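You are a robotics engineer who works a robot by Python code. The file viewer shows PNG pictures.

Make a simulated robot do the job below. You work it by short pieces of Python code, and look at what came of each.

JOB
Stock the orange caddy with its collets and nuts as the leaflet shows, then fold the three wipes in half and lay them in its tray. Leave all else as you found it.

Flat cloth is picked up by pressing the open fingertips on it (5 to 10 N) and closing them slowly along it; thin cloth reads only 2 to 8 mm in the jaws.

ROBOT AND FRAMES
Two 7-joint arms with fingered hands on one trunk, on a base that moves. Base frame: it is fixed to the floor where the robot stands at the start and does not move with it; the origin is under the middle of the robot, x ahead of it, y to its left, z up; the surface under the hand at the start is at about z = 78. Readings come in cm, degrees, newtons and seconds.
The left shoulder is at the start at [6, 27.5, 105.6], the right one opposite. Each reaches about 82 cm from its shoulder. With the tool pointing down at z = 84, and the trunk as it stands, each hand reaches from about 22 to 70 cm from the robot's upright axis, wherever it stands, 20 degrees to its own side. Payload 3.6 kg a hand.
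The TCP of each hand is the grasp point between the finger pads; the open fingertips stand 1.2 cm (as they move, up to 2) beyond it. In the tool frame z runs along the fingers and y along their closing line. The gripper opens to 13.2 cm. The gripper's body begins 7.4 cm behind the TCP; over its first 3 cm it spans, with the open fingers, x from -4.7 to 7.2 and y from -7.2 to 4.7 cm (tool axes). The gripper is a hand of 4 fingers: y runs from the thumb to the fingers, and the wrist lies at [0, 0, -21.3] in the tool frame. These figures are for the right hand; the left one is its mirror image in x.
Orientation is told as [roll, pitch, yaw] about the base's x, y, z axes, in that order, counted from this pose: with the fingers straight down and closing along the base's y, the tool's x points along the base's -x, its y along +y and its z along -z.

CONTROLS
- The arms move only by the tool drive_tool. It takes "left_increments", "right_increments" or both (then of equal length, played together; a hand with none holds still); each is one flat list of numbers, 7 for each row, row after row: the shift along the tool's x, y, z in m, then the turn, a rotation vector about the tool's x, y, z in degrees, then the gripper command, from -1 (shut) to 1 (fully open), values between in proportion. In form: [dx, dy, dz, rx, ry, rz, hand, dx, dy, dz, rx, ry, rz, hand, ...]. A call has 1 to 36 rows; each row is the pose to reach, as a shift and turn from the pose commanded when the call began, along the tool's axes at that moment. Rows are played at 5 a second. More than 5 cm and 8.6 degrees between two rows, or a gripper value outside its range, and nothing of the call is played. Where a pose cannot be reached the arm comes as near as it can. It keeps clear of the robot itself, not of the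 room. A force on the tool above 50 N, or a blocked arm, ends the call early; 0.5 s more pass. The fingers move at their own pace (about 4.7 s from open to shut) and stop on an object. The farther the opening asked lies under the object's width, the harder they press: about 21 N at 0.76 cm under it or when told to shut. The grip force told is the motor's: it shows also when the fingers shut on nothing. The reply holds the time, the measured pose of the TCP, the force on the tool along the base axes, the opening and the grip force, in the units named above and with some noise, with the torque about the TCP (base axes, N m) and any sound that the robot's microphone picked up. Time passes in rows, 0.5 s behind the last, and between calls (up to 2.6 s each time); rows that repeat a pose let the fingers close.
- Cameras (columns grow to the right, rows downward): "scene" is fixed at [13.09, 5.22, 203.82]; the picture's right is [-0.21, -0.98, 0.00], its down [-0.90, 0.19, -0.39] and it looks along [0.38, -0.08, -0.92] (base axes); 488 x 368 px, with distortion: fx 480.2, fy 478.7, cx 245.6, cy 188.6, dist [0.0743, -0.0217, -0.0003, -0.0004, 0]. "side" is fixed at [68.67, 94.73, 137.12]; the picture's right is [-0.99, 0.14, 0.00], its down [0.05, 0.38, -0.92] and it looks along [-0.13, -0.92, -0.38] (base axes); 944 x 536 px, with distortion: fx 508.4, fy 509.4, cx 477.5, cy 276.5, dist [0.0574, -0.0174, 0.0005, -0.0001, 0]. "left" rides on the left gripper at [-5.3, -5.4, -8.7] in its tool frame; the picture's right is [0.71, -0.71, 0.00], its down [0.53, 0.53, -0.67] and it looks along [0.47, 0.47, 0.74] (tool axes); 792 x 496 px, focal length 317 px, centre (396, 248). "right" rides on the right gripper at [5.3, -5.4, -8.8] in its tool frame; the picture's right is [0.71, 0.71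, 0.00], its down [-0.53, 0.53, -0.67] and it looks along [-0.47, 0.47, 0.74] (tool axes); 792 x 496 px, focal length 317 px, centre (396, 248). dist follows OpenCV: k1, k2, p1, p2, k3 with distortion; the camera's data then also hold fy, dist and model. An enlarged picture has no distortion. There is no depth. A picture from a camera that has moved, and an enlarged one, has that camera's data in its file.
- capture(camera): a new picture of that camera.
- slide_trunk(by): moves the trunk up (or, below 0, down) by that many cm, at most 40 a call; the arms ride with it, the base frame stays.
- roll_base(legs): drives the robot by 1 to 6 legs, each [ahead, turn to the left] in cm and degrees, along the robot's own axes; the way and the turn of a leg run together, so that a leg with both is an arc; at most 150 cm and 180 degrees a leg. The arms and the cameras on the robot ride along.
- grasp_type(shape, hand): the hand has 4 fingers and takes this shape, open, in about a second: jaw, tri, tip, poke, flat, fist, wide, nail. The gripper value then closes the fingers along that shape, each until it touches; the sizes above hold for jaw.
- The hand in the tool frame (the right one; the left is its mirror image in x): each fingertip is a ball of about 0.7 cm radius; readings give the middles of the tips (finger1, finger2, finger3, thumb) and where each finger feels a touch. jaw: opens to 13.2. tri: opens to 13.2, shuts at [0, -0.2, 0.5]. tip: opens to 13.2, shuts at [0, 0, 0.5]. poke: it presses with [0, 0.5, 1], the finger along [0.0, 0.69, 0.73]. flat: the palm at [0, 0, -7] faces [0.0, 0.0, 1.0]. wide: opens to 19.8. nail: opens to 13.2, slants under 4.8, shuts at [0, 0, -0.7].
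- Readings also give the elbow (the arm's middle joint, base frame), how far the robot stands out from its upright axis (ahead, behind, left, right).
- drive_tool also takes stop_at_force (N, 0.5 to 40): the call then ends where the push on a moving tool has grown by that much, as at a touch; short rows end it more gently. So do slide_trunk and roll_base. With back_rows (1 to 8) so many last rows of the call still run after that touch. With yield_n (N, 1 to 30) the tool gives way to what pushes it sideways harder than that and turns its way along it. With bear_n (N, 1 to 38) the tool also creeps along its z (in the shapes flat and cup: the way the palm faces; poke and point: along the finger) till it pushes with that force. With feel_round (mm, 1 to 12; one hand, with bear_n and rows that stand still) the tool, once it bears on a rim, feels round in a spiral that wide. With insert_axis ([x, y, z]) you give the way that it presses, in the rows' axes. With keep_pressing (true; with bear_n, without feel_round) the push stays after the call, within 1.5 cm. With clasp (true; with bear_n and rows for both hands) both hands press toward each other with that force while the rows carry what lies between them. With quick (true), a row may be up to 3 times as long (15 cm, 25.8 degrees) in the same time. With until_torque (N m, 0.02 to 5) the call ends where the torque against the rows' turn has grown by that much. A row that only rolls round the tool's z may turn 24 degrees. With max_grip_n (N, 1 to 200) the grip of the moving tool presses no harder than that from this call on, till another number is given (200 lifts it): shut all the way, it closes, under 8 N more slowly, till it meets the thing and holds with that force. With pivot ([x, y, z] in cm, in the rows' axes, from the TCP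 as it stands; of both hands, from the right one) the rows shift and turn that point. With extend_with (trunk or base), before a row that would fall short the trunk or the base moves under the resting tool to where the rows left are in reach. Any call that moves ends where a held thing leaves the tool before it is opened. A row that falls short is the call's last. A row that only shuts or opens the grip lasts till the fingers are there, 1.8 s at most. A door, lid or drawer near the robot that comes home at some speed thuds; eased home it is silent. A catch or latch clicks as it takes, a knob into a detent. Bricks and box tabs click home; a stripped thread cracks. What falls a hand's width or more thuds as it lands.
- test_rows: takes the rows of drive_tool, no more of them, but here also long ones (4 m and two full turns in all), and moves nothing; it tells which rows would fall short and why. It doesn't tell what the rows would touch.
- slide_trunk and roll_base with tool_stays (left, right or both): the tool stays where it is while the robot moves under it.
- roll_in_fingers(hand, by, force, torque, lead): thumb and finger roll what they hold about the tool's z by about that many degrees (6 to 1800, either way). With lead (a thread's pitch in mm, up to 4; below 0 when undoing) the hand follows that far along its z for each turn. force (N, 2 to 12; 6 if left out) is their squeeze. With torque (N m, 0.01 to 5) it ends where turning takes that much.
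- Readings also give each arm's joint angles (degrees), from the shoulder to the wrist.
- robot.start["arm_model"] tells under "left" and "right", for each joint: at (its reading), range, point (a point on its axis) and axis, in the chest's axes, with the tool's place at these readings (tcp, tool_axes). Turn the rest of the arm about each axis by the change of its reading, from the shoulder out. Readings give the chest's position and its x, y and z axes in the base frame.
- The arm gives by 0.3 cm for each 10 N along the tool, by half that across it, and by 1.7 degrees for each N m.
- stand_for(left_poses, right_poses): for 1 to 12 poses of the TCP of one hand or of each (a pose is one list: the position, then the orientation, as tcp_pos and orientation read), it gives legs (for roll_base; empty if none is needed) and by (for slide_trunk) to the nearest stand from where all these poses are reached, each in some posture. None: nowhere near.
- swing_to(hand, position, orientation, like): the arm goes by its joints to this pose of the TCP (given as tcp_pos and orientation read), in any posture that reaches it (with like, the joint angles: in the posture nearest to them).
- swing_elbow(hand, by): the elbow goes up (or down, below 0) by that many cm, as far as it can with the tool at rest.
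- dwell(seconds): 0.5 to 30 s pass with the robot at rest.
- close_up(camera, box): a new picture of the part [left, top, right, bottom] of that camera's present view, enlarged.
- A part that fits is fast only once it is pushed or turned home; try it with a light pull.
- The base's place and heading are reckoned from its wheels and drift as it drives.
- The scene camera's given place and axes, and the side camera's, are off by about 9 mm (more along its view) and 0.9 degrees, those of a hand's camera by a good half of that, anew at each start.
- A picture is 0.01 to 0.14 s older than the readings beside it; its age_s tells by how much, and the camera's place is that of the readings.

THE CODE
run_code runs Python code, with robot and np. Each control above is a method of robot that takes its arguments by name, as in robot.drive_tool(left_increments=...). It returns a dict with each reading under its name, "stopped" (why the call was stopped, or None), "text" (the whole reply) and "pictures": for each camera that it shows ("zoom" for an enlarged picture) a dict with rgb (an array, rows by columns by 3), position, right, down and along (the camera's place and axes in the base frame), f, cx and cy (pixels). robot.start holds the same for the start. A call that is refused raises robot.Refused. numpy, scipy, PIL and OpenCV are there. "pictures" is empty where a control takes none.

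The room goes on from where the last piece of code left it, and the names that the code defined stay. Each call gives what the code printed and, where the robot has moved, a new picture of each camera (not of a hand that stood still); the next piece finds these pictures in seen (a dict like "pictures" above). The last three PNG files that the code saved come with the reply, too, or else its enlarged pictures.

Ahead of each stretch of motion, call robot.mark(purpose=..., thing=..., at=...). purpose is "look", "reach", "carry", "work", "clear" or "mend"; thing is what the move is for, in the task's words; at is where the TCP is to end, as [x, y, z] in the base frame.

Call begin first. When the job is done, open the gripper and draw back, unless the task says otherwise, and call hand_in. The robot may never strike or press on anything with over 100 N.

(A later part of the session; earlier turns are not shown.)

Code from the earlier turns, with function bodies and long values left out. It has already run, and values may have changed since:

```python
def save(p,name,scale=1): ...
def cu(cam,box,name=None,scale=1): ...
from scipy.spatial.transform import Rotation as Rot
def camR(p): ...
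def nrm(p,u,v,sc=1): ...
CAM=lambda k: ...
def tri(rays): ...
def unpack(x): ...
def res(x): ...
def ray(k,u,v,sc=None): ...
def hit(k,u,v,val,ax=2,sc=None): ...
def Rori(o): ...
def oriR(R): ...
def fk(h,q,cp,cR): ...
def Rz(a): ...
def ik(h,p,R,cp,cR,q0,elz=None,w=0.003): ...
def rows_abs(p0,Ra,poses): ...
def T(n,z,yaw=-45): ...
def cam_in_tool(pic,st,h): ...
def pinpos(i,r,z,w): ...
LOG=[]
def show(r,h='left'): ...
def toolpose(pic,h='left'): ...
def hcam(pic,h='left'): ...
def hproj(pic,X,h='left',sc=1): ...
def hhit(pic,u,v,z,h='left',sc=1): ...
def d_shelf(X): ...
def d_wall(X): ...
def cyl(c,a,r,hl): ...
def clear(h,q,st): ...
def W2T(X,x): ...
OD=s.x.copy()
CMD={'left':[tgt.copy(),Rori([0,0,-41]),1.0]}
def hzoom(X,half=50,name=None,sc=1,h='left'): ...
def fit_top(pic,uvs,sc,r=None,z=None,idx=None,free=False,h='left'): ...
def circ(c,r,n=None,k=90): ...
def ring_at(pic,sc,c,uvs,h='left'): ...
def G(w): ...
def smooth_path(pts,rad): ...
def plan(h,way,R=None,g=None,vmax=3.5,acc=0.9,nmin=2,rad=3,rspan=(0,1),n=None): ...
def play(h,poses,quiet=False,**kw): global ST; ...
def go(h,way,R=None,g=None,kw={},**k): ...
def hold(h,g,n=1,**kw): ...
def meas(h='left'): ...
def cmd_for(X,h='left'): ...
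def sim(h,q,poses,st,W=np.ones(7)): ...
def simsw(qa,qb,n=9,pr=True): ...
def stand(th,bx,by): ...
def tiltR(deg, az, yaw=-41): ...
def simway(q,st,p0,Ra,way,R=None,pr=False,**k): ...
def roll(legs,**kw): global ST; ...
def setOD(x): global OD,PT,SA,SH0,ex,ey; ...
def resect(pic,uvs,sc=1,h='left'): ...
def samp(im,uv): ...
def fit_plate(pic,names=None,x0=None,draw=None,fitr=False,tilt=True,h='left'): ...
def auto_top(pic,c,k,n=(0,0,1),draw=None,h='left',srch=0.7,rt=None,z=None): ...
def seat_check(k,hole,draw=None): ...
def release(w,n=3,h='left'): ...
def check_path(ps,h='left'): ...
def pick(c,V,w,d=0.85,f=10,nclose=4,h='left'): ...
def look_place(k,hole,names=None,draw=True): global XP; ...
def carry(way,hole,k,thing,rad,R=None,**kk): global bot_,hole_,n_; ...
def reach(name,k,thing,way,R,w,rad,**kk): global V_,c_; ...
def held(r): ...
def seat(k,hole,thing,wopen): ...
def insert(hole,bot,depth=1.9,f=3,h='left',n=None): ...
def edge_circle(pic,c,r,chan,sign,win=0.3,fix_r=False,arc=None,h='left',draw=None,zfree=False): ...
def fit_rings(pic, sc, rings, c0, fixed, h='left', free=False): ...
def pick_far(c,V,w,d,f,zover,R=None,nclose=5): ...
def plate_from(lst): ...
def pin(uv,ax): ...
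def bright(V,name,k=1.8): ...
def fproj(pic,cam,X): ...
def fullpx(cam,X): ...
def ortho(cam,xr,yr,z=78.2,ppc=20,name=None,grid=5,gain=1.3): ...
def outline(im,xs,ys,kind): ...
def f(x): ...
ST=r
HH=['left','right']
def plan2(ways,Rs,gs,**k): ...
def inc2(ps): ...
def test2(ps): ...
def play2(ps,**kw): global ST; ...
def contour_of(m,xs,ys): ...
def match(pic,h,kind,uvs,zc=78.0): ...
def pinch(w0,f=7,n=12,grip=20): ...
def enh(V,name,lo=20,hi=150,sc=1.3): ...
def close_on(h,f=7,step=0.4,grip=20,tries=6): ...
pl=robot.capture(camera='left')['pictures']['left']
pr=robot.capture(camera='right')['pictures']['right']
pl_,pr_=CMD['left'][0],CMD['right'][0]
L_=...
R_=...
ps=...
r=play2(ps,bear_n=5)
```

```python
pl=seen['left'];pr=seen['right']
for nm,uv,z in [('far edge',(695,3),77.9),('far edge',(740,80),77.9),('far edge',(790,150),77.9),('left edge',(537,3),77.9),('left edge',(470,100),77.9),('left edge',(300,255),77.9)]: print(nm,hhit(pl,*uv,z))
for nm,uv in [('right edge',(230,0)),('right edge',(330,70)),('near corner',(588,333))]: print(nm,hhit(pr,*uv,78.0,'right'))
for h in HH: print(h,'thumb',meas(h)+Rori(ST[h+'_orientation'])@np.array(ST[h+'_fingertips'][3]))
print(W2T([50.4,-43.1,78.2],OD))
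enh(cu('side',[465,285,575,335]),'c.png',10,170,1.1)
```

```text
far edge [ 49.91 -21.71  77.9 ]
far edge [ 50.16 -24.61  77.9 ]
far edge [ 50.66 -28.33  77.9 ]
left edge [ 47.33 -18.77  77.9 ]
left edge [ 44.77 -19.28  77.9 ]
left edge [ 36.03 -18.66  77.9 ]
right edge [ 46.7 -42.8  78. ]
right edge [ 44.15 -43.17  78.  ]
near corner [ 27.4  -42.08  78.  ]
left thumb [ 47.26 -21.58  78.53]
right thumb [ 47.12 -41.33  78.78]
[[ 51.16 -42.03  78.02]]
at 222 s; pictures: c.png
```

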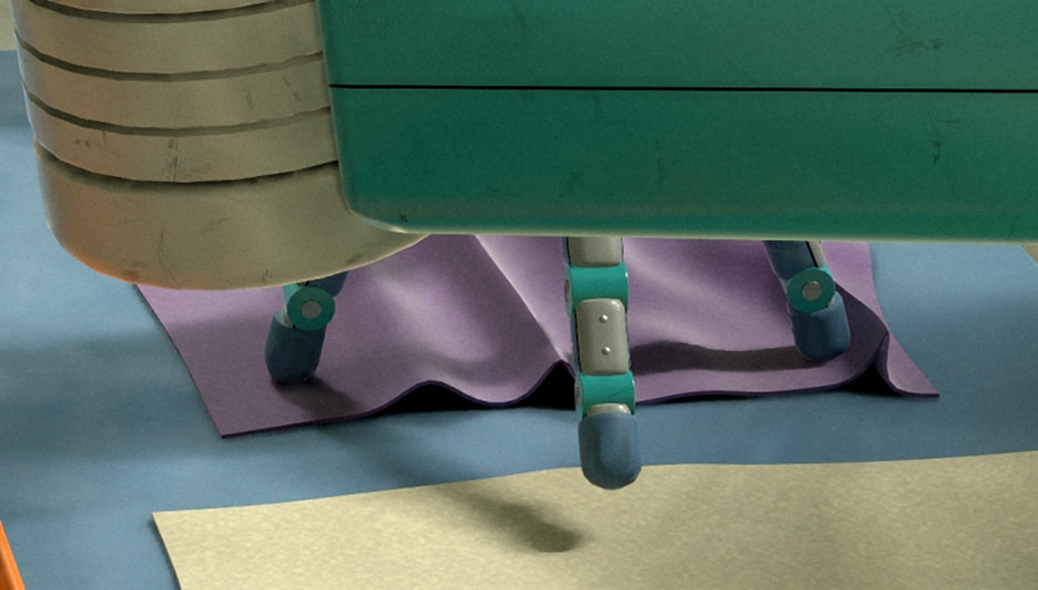

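```python
for t in LOG[-10:]:
    d_=dict(l.split(': ',1) for l in t.split('\n') if ': ' in l)
    print(d_['time_s'],'| L',d_['left_wrist_force'],d_['left_torque'],d_['left_orientation'],d_.get('left_touch'),'| R',d_['right_wrist_force'],d_['right_torque'],d_['right_orientation'],d_.get('right_touch'))
enh(cu('side',[480,305,510,325]),'a.png',10,170,1.0)
enh(cu('left',[520,20,680,140]),'b.png',10,170,1.0)
```

```text
189.0 | L [0.1, 0.1, 0.2] [-0.01, 0.02, 0.01] [0.1, -0.3, 86.1] None | R [-1.2, -0.5, 6.8] [0.04, 0.01, -0.03] [0.0, -0.3, 87.1] None
190.2 | L [-0.8, 0.6, 3.2] [-0.01, -0.01, 0.01] [0.0, -0.2, 86.1] None | R [-2.1, -0.6, 7.0] [0.06, 0.02, -0.01] [0.0, -0.3, 87.0] None
191.6 | L [0.1, 0.1, 0.0] [-0.01, 0.01, 0.01] [0.1, -0.3, 86.1] None | R [0.5, -0.6, 0.4] [0.09, 0.07, -0.02] [0.1, -0.3, 87.0] None
192.5 | L [0.0, 0.0, 0.3] [0.01, 0.0, 0.01] [0.1, -0.3, 86.1] None | R [0.8, -0.5, 2.4] [0.09, 0.12, -0.03] [0.2, -0.3, 87.0] None
200.2 | L [-0.1, 0.0, 0.2] [-0.01, -0.01, 0.01] [0.1, -0.3, 86.1] None | R [0.9, -0.8, 4.5] [0.07, 0.07, -0.01] [-0.9, -0.3, 87.0] None
204.5 | L [0.5, 0.0, 2.5] [0.0, 0.02, 0.0] [0.1, -0.2, 86.1] None | R [1.3, -0.2, 6.7] [0.06, 0.03, -0.01] [-0.9, -0.3, 87.0] None
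211.7 | L [0.5, 0.0, 3.1] [0.0, 0.04, 0.01] [0.1, -0.2, 86.1] None | R [3.0, -1.0, 6.6] [0.13, -0.01, -0.01] [-0.9, -0.4, 87.0] None
213.3 | L [0.2, 0.2, 0.1] [-0.01, 0.02, 0.01] [0.1, -0.2, 86.1] None | R [0.0, -0.8, 0.8] [0.11, 0.01, -0.01] [-0.6, -0.3, 87.1] None
217.1 | L [0.3, 0.1, 0.5] [-0.01, 0.04, 0.01] [0.1, -0.3, 86.1] None | R [0.2, -0.1, 0.6] [0.02, 0.02, 0.0] [-0.5, -0.4, 87.0] None
222.2 | L [-1.9, 1.0, 6.2] [0.01, -0.24, 0.07] [-0.4, -0.2, 86.1] None | R [-0.2, -0.1, 5.4] [0.04, -0.07, 0.0] [-0.7, -0.3, 87.0] None
at 222 s; pictures: a.png, b.png
```

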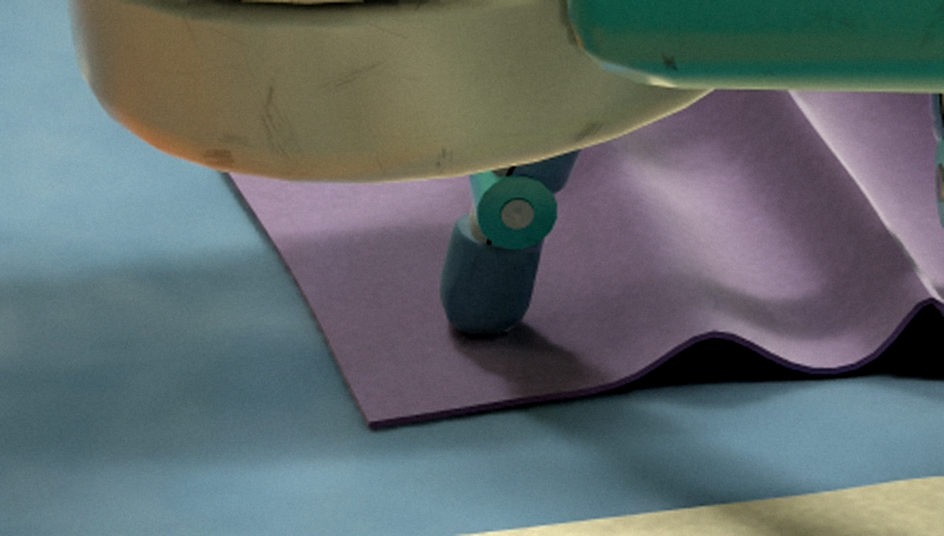

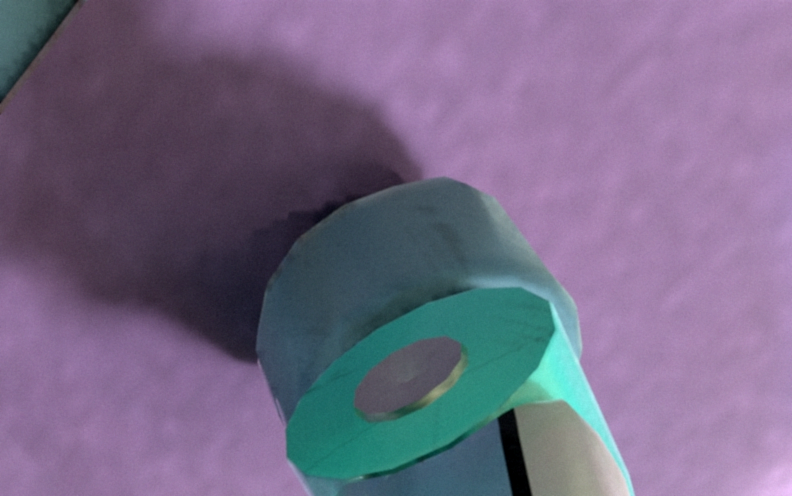

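```python
import time
sc=robot.capture(camera='scene')['pictures']['scene']; sd=robot.capture(camera='side')['pictures']['side']
L_=robot.capture(camera='left')['pictures']['left']; R_=robot.capture(camera='right')['pictures']['right']
save(sc,'a_scene.png',2); 
enh(L_,'a_left.png',10,200); enh(R_,'a_right.png',10,200)
```

```text
at 222 s; pictures: a_scene.png, a_left.png, a_right.png
```

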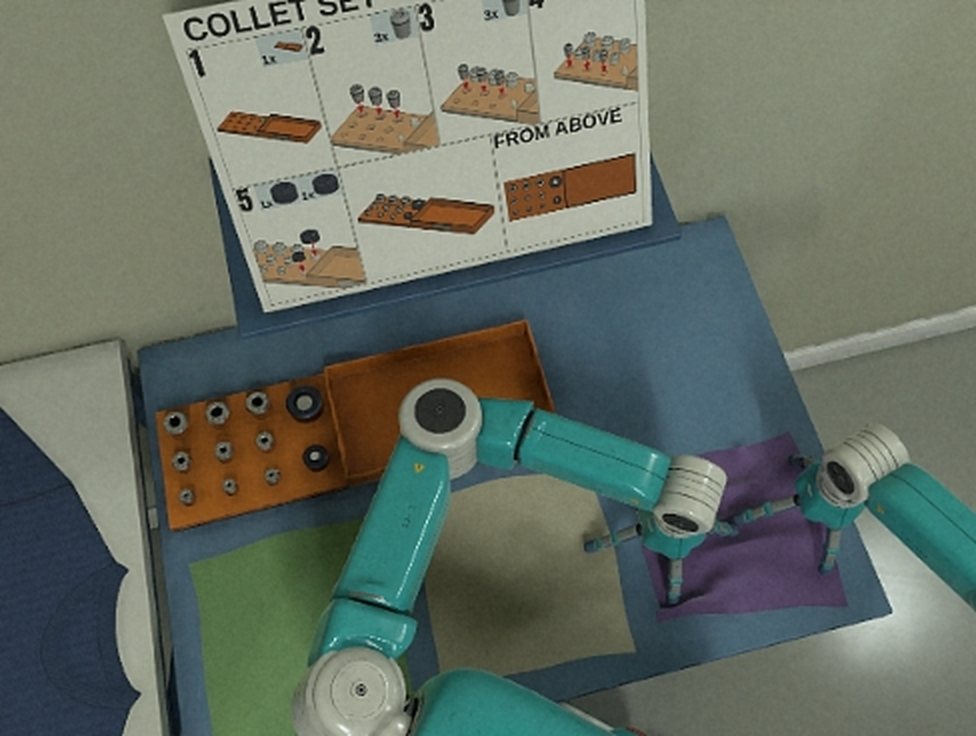

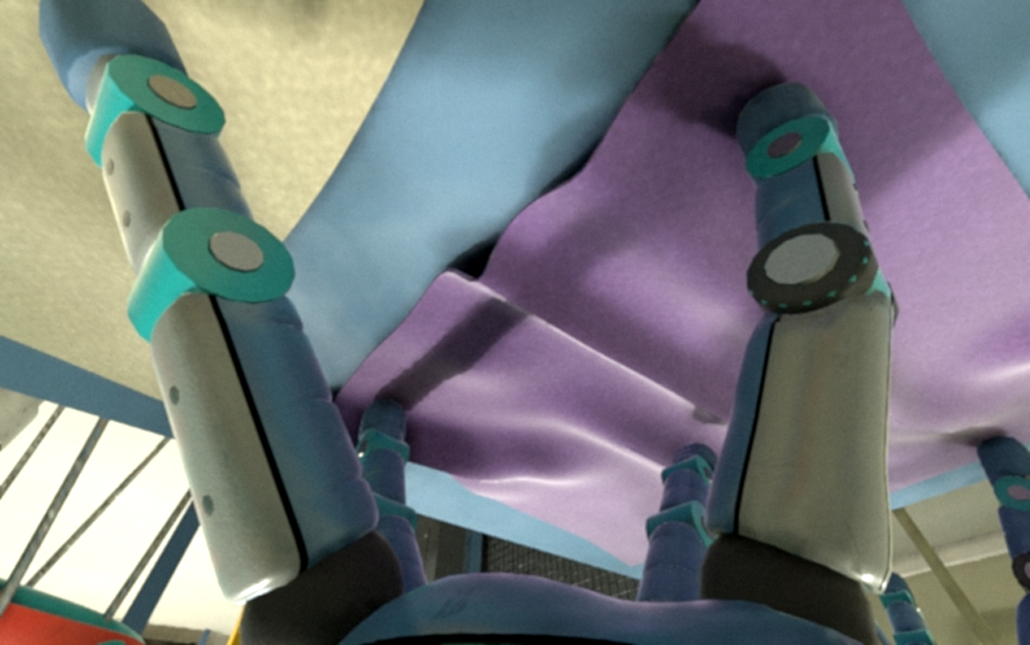

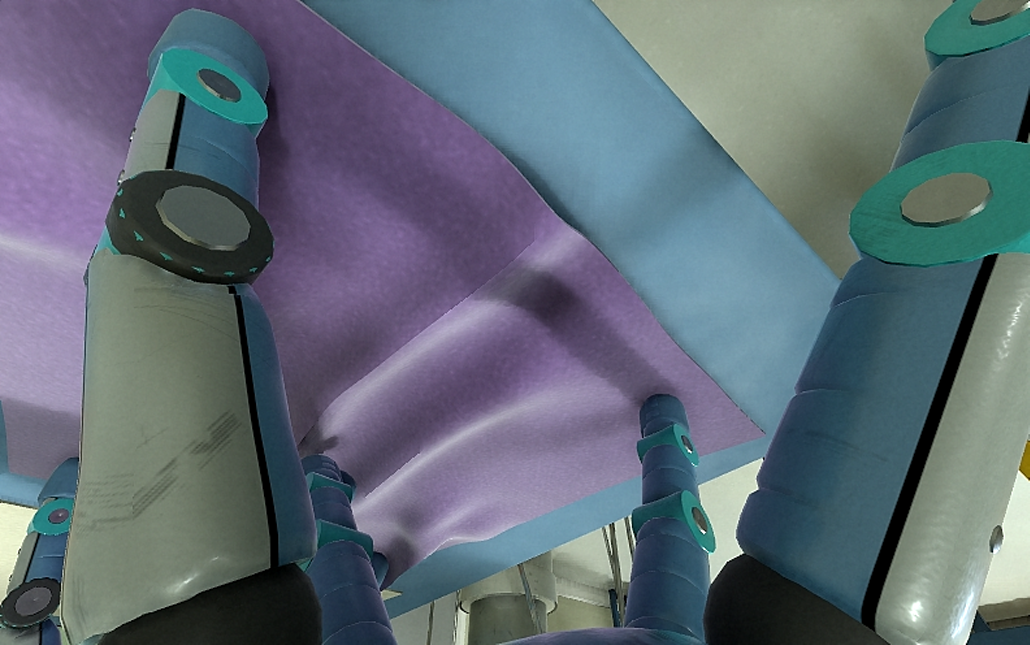

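```python
uv=fullpx('side',np.array([[24,-18,78],[54,-18,78],[24,-45,84],[54,-45,84]])); print(uv)
box=[int(uv[:,0].min()),int(uv[:,1].min()-5),int(uv[:,0].max()),int(uv[:,1].max()+8)]
zs=cu('side',box); print(zs['rgb'].shape); enh(zs,'b_side.png',10,200,1.3)
zl=cu('left',[230,0,560,330]); enh(zl,'b_left.png',10,200,1.3); print(zl['rgb'].shape)
zr=cu('right',[220,60,620,400]); enh(zr,'b_right.png',10,200,1.3); print(zr['rgb'].shape)
```

```text
[[583.56 320.4 ]
 [468.77 328.51]
 [554.9  262.76]
 [456.55 268.08]]
(536, 944, 3)
(496, 792, 3)
(496, 792, 3)
at 222 s; pictures: b_side.png, b_left.png, b_right.png
```

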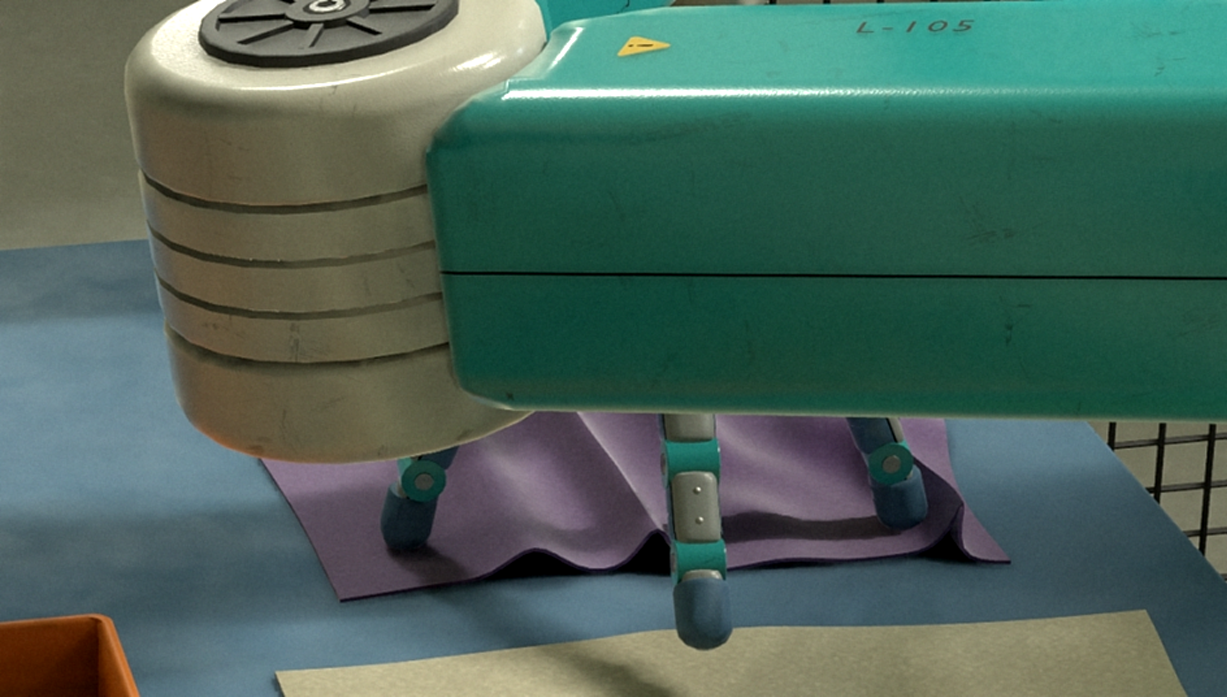

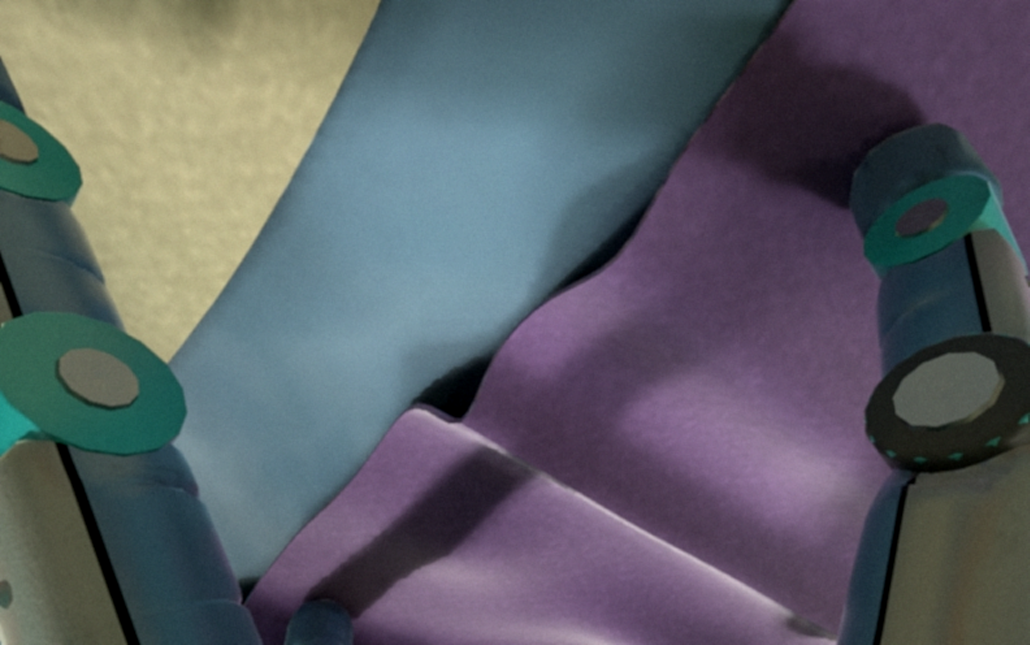

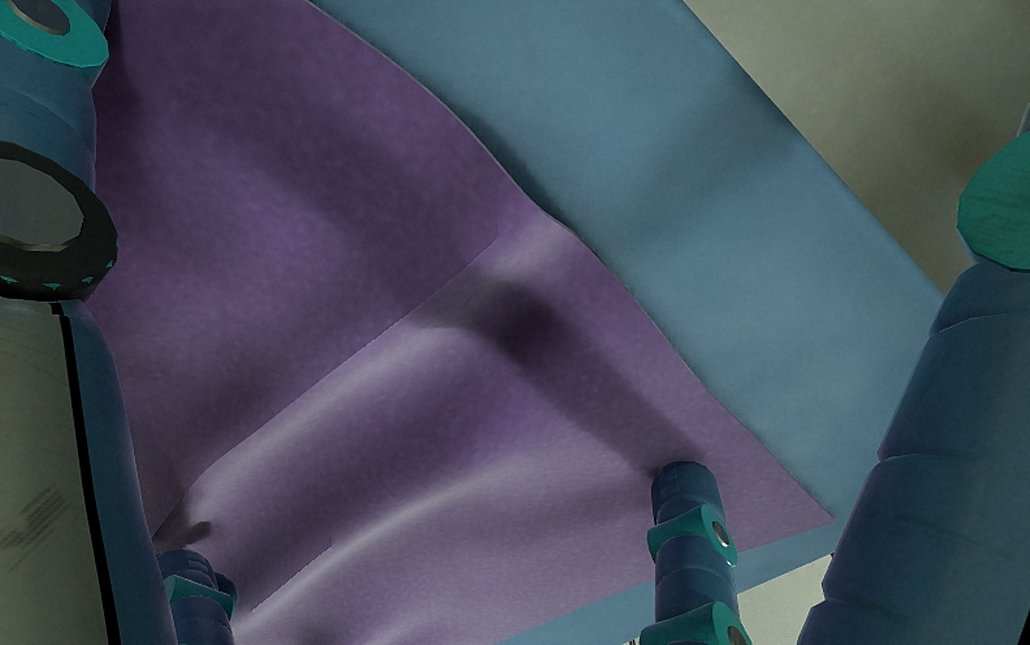

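```python
from scipy.optimize import least_squares
def fhit_plane(pic,cam,uv,axis,val,x0=(40,-20,78)):
    idx=[i for i in range(3) if i!=axis]
    def f(a):
        X=np.zeros(3); X[idx]=a; X[axis]=val
        return fproj(pic,cam,X[None])[0]-uv
    s=least_squares(f,np.array(x0,float)[idx]); X=np.zeros(3); X[idx]=s.x; X[axis]=val; return X
pts=np.array([(340,600),(410,592),(480,580),(505,566),(535,550),(560,560),(590,572),(620,566),(640,550),(660,532),(690,555),(735,570),(820,560),(900,555),(930,548),(948,530),(960,508),(961,535),(968,556),(1010,562)])/1.3
X=np.array([fhit_plane(zs,'side',p,1,-18.4) for p in pts]); s=np.r_[0,np.cumsum(np.linalg.norm(np.diff(X,axis=0),axis=1))]
for a,b in zip(X,s): print(a.round(2),round(b,2))
print('right ridge')
for (u,v,z) in [(560,222,78.9),(520,235,79),(410,320,79.5),(300,400,79.7),(210,470,79.8),(832,517,78.1),(700,385,78.1),(450,110,78.3),(310,0,78.1),(480,470,78.7),(340,545,79)]:
    print((u,v),hhit(zr,u,v,z,'right',1.3).round(2))
print('left ridge')
for (u,v,z) in [(415,407,79.3),(560,480,79.5),(700,555,79.5),(820,630,79.5),(790,0,78),(245,600,78.2)]:
    print((u,v),hhit(zl,u,v,z,'left',1.3).round(2))
```

```text
[ 48.93 -18.4   78.42] 0.0
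[ 46.89 -18.4   78.52] 2.04
[ 44.86 -18.4   78.75] 4.09
[ 44.13 -18.4   79.14] 4.91
[ 43.27 -18.4   79.59] 5.88
[ 42.52 -18.4   79.21] 6.72
[ 41.63 -18.4   78.76] 7.72
[ 40.75 -18.4   78.88] 8.61
[ 40.18 -18.4   79.35] 9.35
[ 39.61 -18.4   79.89] 10.13
[ 38.69 -18.4   79.08] 11.35
[ 37.34 -18.4   78.49] 12.83
[ 34.81 -18.4   78.63] 15.36
[ 32.41 -18.4   78.61] 17.75
[ 31.52 -18.4   78.77] 18.66
[ 31.01 -18.4   79.31] 19.41
[ 30.7 -18.4  80. ] 20.16
[ 30.61 -18.4   79.12] 21.05
[ 30.36 -18.4   78.42] 21.79
[ 29.07 -18.4   78.13] 23.11
right ridge
(560, 222) [ 40.05 -43.36  78.9 ]
(520, 235) [ 40.39 -42.81  79.  ]
(410, 320) [ 40.81 -40.64  79.5 ]
(300, 400) [ 41.21 -37.95  79.7 ]
(210, 470) [ 41.49 -35.03  79.8 ]
(832, 517) [ 27.65 -42.12  78.1 ]
(700, 385) [ 34.53 -42.53  78.1 ]
(450, 110) [ 42.32 -43.31  78.3 ]
(310, 0) [ 44.62 -43.08  78.1 ]
(480, 470) [ 36.49 -37.73  78.7 ]
(340, 545) [ 37.26 -33.23  79.  ]
left ridge
(415, 407) [ 40.09 -18.27  79.3 ]
(560, 480) [ 40.63 -21.03  79.5 ]
(700, 555) [ 41.04 -24.46  79.5 ]
(820, 630) [ 41.26 -28.48  79.5 ]
(790, 0) [ 47.33 -18.66  78.  ]
(245, 600) [ 31.98 -18.74  78.2 ]
at 222 s; pictures: none, as the robot has not moved
```

```python
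robot.mark(purpose='mend',thing='purple wipe',at=[39.4,-21.4,79.2])
tg={'left':np.array([39.45,-21.5,79.35]),'right':np.array([39.35,-40.0,79.55])}
Rn=Rori([0,0,76]); ps={}
for h in HH:
    p0,R0,_=CMD[h]; rv=Rot.from_matrix(R0.T@Rn).as_rotvec(); rows=[]
    zs_=[0.8,1.7,2.3,2.5]+[2.5]*11+[2.3,1.9,1.4,0.9,0.5,0.25]
    N=len(zs_)
    for k,dz in enumerate(zs_):
        u=np.clip((k-2)/12,0,1); u=u*u*(3-2*u)
        p=p0+(tg[h]-p0)*u; p[2]=(tg[h][2]-0.2)+dz
        rows.append((p,R0@Rot.from_rotvec(rv*u).as_matrix(),1.0 if k<2 else G(5.5)))
    ps[h]=rows
print(test2(ps))
r=play2(ps)
```

```text
predicted: shelf 9.2 wall 40.8 q2max 33.0 q4min 101.0 end [ 82.  31. -70. 101. -98.  91. 109.] [ 53.   4. 100.] rows 21
  predicted: shelf 27.3 wall 43.3 q2max 35.0 q4min 76.0 end [ 103.   34. -101.   77.  -72.   69.   35.] [ 13. -47. 110.] rows 21
['every row is in reach']
True
left {'tcp_pos': [39.51, -21.44, 79.23], 'orientation': [0.1, -0.1, 76.2], 'wrist_force': [0.5, -0.1, 1.4], 'grip_width': 5.54, 'grasp_force': 0.1, 'joint angles': [82.2, 31.3, -70.0, 101.4, -97.7, 91.6, 109.2], 'elbow': [52.82, 4.29, 100.3], 'touch': None}
right {'tcp_pos': [39.33, -40.04, 79.44], 'orientation': [0.0, -0.2, 76.2], 'wrist_force': [0.3, -0.7, 1.3], 'grip_width': 5.5, 'grasp_force': 0.1, 'joint angles': [102.6, 34.3, -100.2, 78.1, -72.3, 68.8, 35.3], 'elbow': [12.91, -47.41, 110.49], 'touch': None}
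t 226.7 stopped None []
at 227 s; pictures: scene, right, left, side
```

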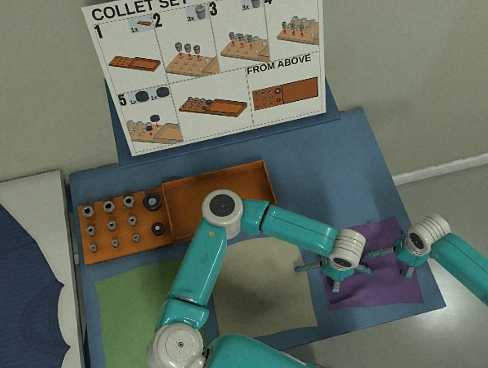

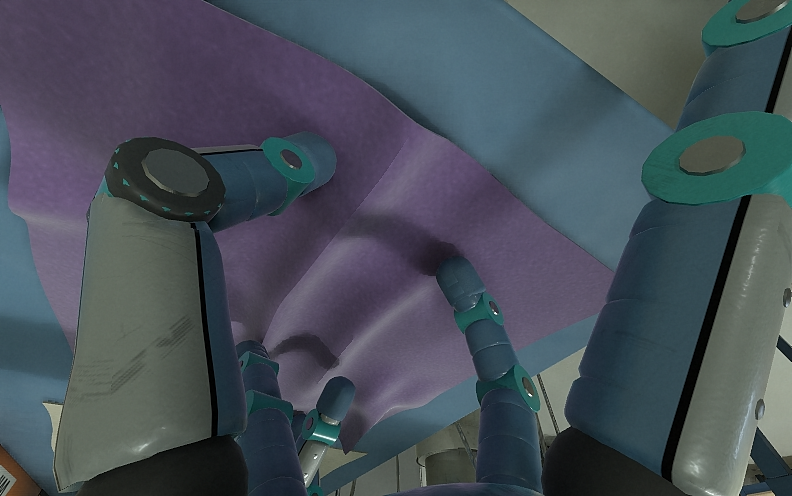

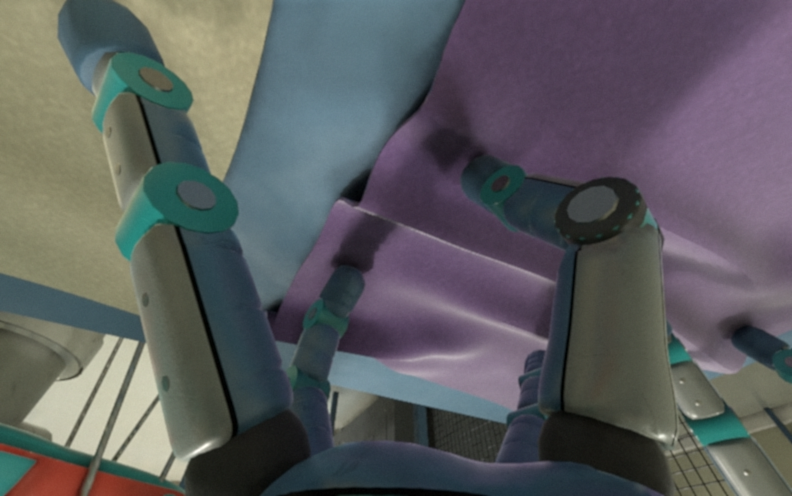

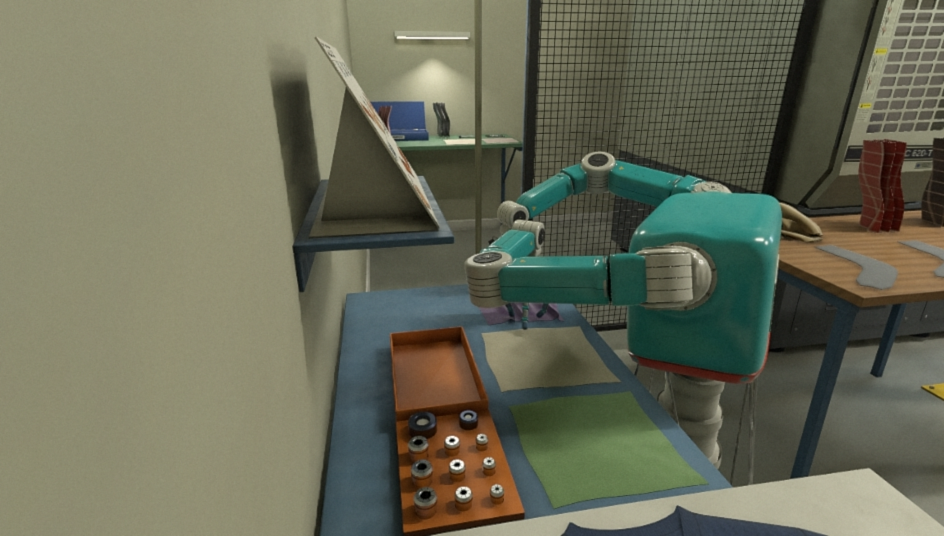

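```python
robot.mark(purpose='work',thing='purple wipe',at=[39.4,-21.5,79.1])
def pinch2(w0,f=6,step=0.4,grip=10,hold=3):
    n=int(np.ceil(w0/step))
    gs=[G(w0)]*hold+list(np.linspace(G(w0),-1,n+1)[1:])+[-1]*3
    return play2({h:[(CMD[h][0],CMD[h][1],g) for g in gs] for h in HH},bear_n=f,max_grip_n=grip)
r=pinch2(5.5)
for h in HH: print(r[h+'_fingertips'])
```

```text
left {'tcp_pos': [39.36, -21.41, 79.11], 'orientation': [0.1, 0.0, 76.1], 'wrist_force': [-2.0, 0.6, 5.6], 'grip_width': 3.67, 'grasp_force': 0.0, 'joint angles': [82.0, 31.2, -70.2, 101.4, -97.9, 91.4, 109.2], 'elbow': [52.69, 4.29, 100.19], 'touch': None}
right {'tcp_pos': [39.29, -39.98, 79.36], 'orientation': [-0.1, -0.1, 76.2], 'wrist_force': [-2.0, 0.1, 7.2], 'grip_width': 3.79, 'grasp_force': 0.1, 'joint angles': [102.4, 34.2, -100.2, 78.1, -72.5, 68.7, 35.4], 'elbow': [12.91, -47.4, 110.41], 'touch': None}
t 230.4 stopped stopped in row 7 (right hand): the held thing left the tool; the commanded pose is now the measured one ['stopped in row 7 (right hand): the held thing left the tool; the commanded pose is now the measured one']
[[-9.62, 0.06, -0.98], [-0.05, 2.39, 0.44], [9.47, -0.03, -0.88], [-0.01, -2.24, 0.42]]
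[[9.58, 0.03, -0.89], [0.02, 2.44, 0.42], [-9.55, 0.01, -0.91], [0.0, -2.49, 0.56]]
at 230 s; pictures: scene, right, left, side
```

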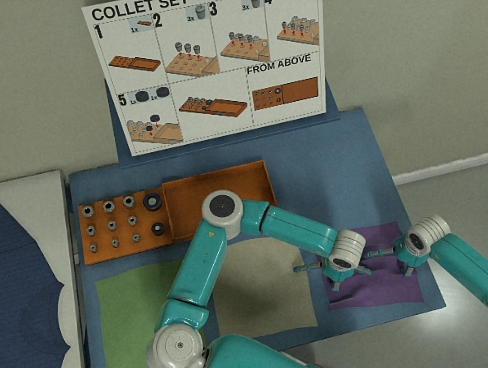

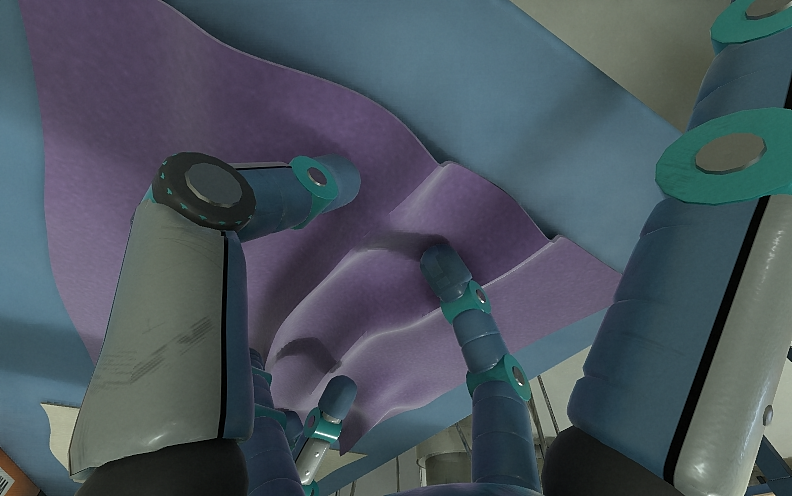

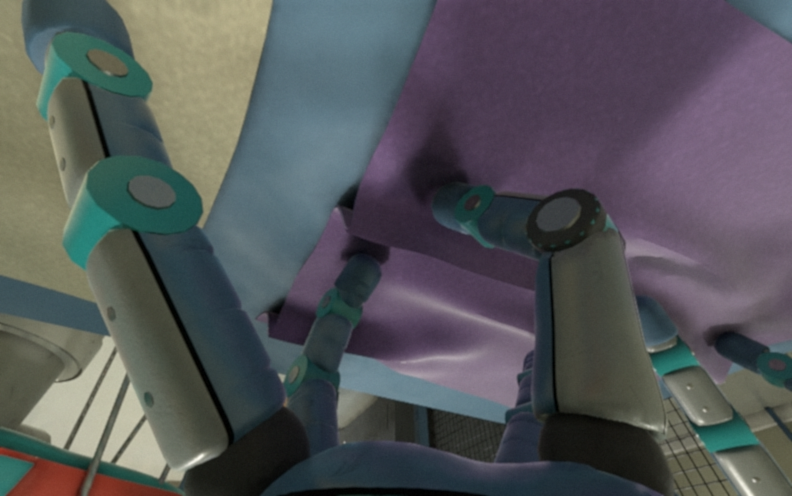

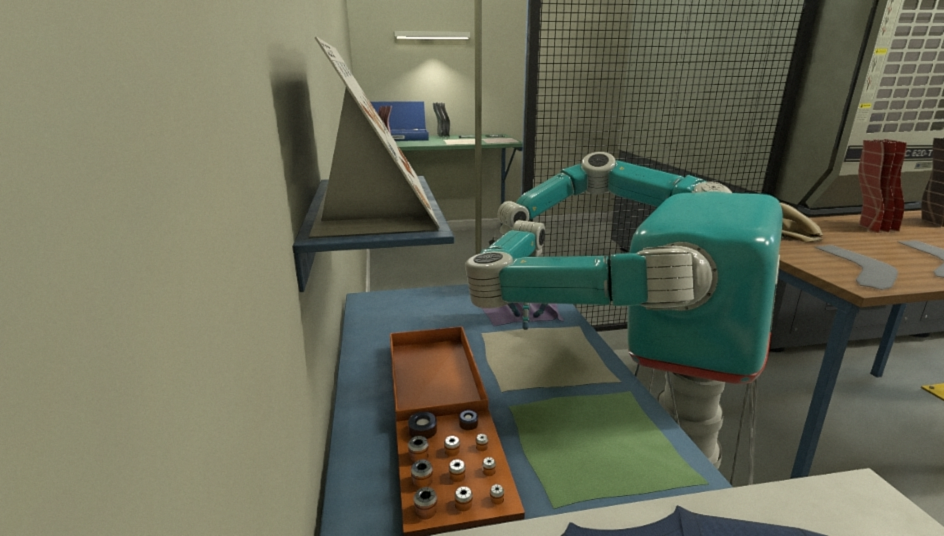

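```python
zs=cu('side',box); enh(zs,'b_side.png',10,200,1.3)
im,xs,ys=ortho('scene',(20,58),(-50,-10),name='b_top.png')
Rp=seen['right']; Lp=seen['left']
print('right far corner?',hhit(Rp,160,0,78.1,'right'),hhit(Rp,25,0,78.1,'right'),hhit(Rp,45,150,78.1,'right'),hhit(Rp,50,250,78.1,'right'),hhit(Rp,622,277,78.1,'right'))
print('left',hhit(Lp,728,0,78,'left'),hhit(Lp,790,45,78,'left'),hhit(Lp,437,0,78,'left'),hhit(Lp,268,336,78,'left'))
```

```text
right far corner? [ 47.02 -42.25  78.1 ] [ 49.66 -40.63  78.1 ] [ 49.67 -36.36  78.1 ] [ 49.96 -31.29  78.1 ] [ 29.25 -42.19  78.1 ]
left [ 49.26 -24.26  78.  ] [ 49.64 -26.67  78.  ] [ 45.63 -18.26  78.  ] [ 29.12 -18.94  78.  ]
at 231 s; pictures: b_side.png, b_top.png
```

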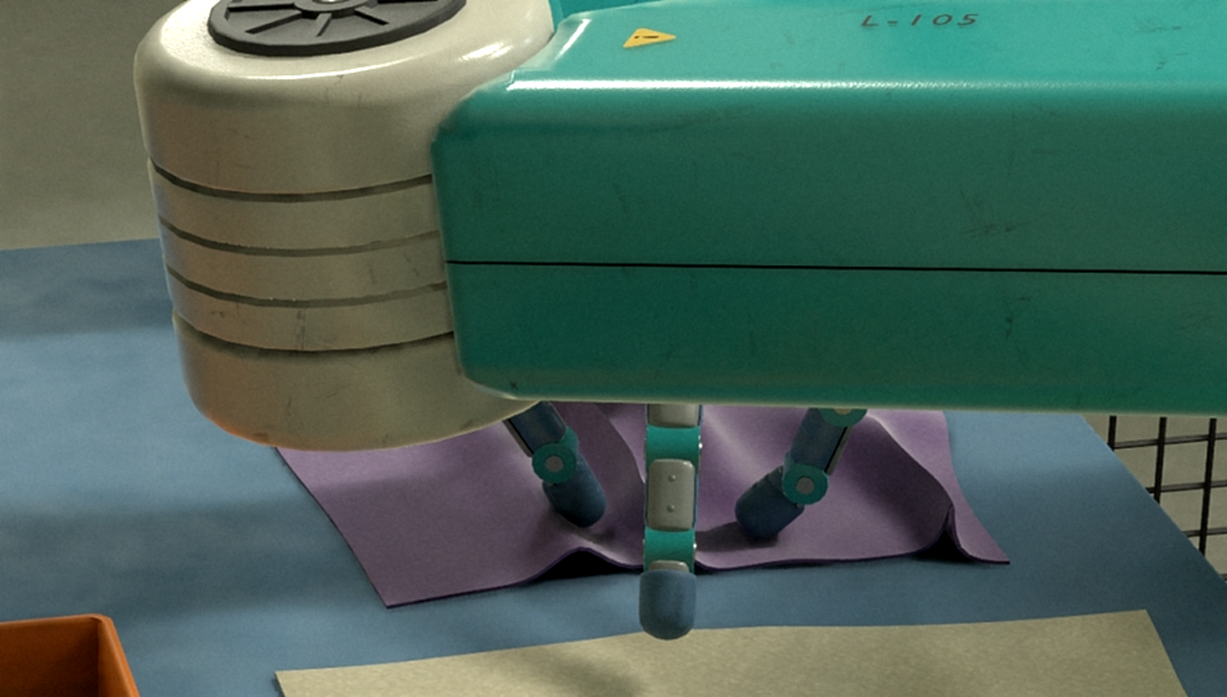

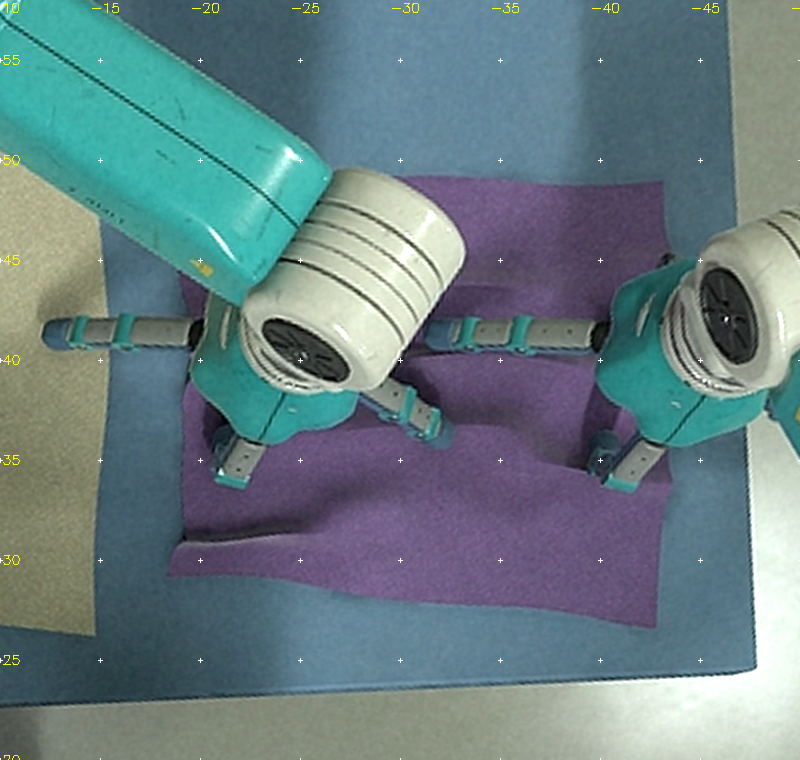

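```python
def close_both(f=6,step=0.4,grip=10,tries=6):
    for k in range(tries):
        w={h:ST[h+'_grip_width'] for h in HH}; n=max(2,int(np.ceil(max(w.values())/step)))
        ps={h:[(CMD[h][0],CMD[h][1],g) for g in list(np.linspace(G(w[h]),-1,n+1)[1:])+[-1]*3] for h in HH}
        r=play2(ps,bear_n=f,max_grip_n=grip)
        for h in HH: print('   ',r[h+'_fingertips'])
        if not r['stopped']: break
    return r
r=close_both()
```

```text
left {'tcp_pos': [39.52, -21.46, 78.94], 'orientation': [0.1, -0.1, 76.1], 'wrist_force': [0.6, -0.1, 1.0], 'grip_width': 2.26, 'grasp_force': 9.3, 'joint angles': [81.9, 31.2, -70.2, 101.3, -98.1, 91.4, 109.1], 'elbow': [52.69, 4.29, 100.19], 'touch': None}
right {'tcp_pos': [39.42, -40.08, 79.09], 'orientation': [0.0, -0.2, 76.2], 'wrist_force': [0.0, 0.0, 1.2], 'grip_width': 2.07, 'grasp_force': 9.4, 'joint angles': [102.2, 34.0, -100.2, 77.7, -72.5, 68.6, 35.1], 'elbow': [13.0, -47.39, 110.19], 'touch': None}
t 232.2 stopped stopped in row 2 (left hand): the held thing left the tool; the commanded pose is now the measured one ['stopped in row 2 (left hand): the held thing left the tool; the commanded pose is now the measured one']
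    [[-8.93, -0.04, -0.3], [-0.02, 0.82, 0.08], [9.13, -0.02, -0.61], [-0.02, -1.44, 0.24]]
    [[8.11, 0.06, 0.03], [-0.01, 0.68, -0.08], [-8.37, -0.03, 0.03], [-0.06, -0.97, 0.14]]
left {'tcp_pos': [39.62, -21.49, 78.93], 'orientation': [-0.1, 0.0, 76.2], 'wrist_force': [2.2, -1.6, 5.1], 'grip_width': 1.36, 'grasp_force': 10.2, 'joint angles': [81.9, 31.3, -70.3, 101.3, -98.3, 91.3, 109.1], 'elbow': [52.8, 4.31, 100.2], 'touch': None}
right {'tcp_pos': [39.53, -40.08, 79.1], 'orientation': [-0.3, -0.2, 76.2], 'wrist_force': [0.5, -0.5, 6.6], 'grip_width': 1.12, 'grasp_force': 10.0, 'joint angles': [102.2, 33.9, -100.2, 77.5, -72.7, 68.5, 35.1], 'elbow': [13.0, -47.39, 110.19], 'touch': None}
t 235.1 stopped None []
    [[-8.08, 0.0, 0.16], [0.05, 0.41, 0.06], [7.56, 0.0, 0.42], [0.03, -0.94, 0.19]]
    [[7.56, -0.06, 0.44], [0.04, 0.69, 0.22], [-7.94, 0.0, 0.32], [0.01, -0.54, 0.25]]
at 235 s; pictures: scene, right, left, side
```

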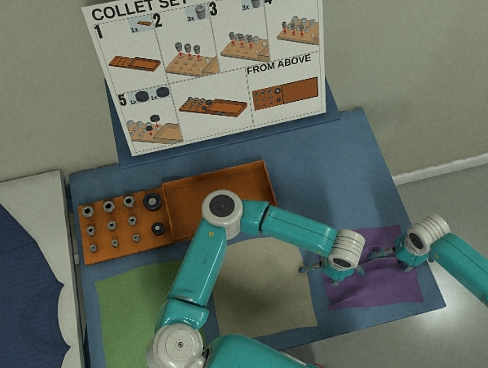

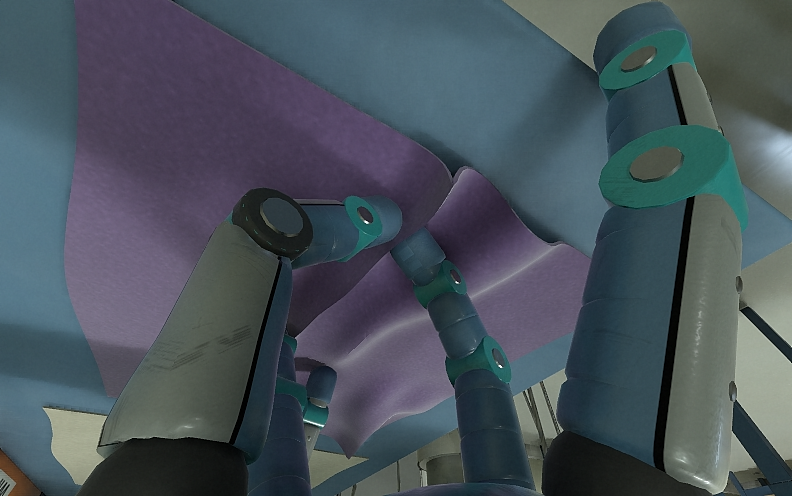

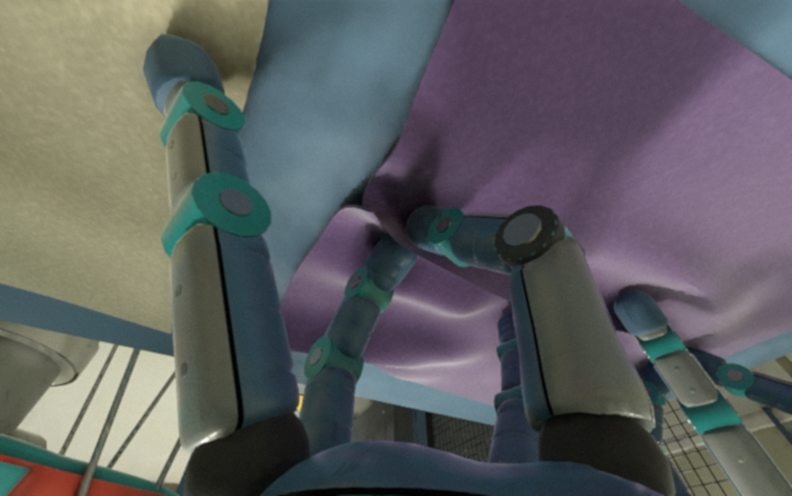

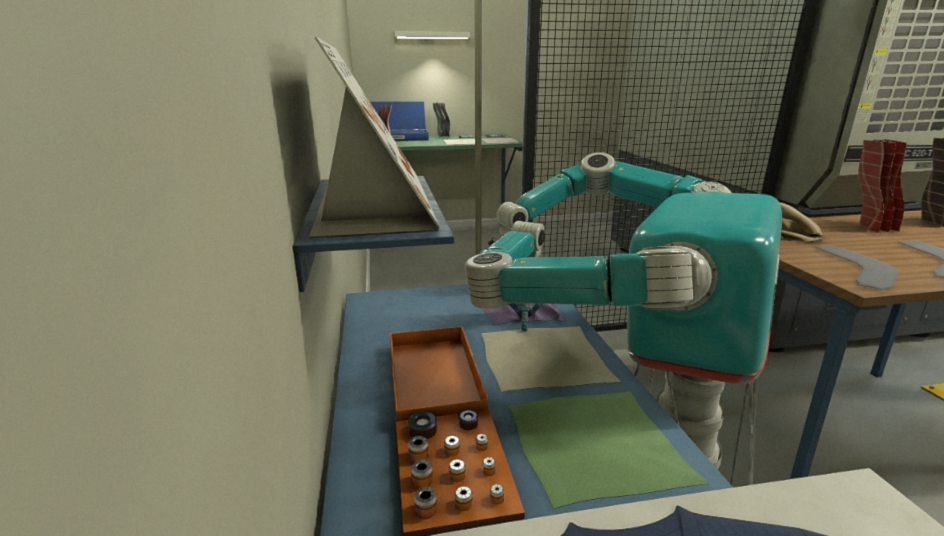

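```python
zl=cu('left',[310,150,490,290]); enh(zl,'b_left.png',5,150,1.3)
zr=cu('right',[330,140,520,300]); enh(zr,'b_right.png',5,150,1.3)
zs=cu('side',box); enh(zs,'b_side.png',10,200,1.3)
print(ST['text'])
```

```text
time_s: 235.1
left_tcp_pos: [39.62, -21.49, 78.93]
left_orientation: [-0.1, 0.0, 76.2]
left_wrist_force: [2.2, -1.6, 5.1]
left_mean force: [2.87, -0.55, 5.93]
left_torque: [0.01, -0.05, 0.0]
left_grip_width: 1.36
left_grasp_force: 10.2
left_shape: tip
left_fingertips: [[-8.08, 0.0, 0.16], [0.05, 0.41, 0.06], [7.56, 0.0, 0.42], [0.03, -0.94, 0.19]]
left_joint angles: [81.9, 31.3, -70.3, 101.3, -98.3, 91.3, 109.1]
left_elbow: [52.8, 4.31, 100.2]
right_tcp_pos: [39.53, -40.08, 79.1]
right_orientation: [-0.3, -0.2, 76.2]
right_wrist_force: [0.5, -0.5, 6.6]
right_mean force: [1.09, -0.5, 6.14]
right_torque: [0.06, -0.03, 0.0]
right_grip_width: 1.12
right_grasp_force: 10.0
right_shape: tip
right_fingertips: [[7.56, -0.06, 0.44], [0.04, 0.69, 0.22], [-7.94, 0.0, 0.32], [0.01, -0.54, 0.25]]
right_joint angles: [102.2, 33.9, -100.2, 77.5, -72.7, 68.5, 35.1]
right_elbow: [13.0, -47.39, 110.19]
left joints allow a turn about the tool's z of: [280.0, -70.0]
right joints allow a turn about the tool's z of: [160.0, -210.0]
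trunk travel left (down, up): [-30.9, 36.7]
robot x, y, heading: [3.38, -0.05, -37.5]
stands out: [63.0, 26.0, 39.0, 39.0]
chest position: [4.96, -1.02, 103.21]
chest axes: [[0.7878, -0.6094, -0.0892], [0.6119, 0.791, -0.0001], [0.0706, -0.0545, 0.996]]
at 235 s; pictures: b_left.png, b_right.png, b_side.png
```

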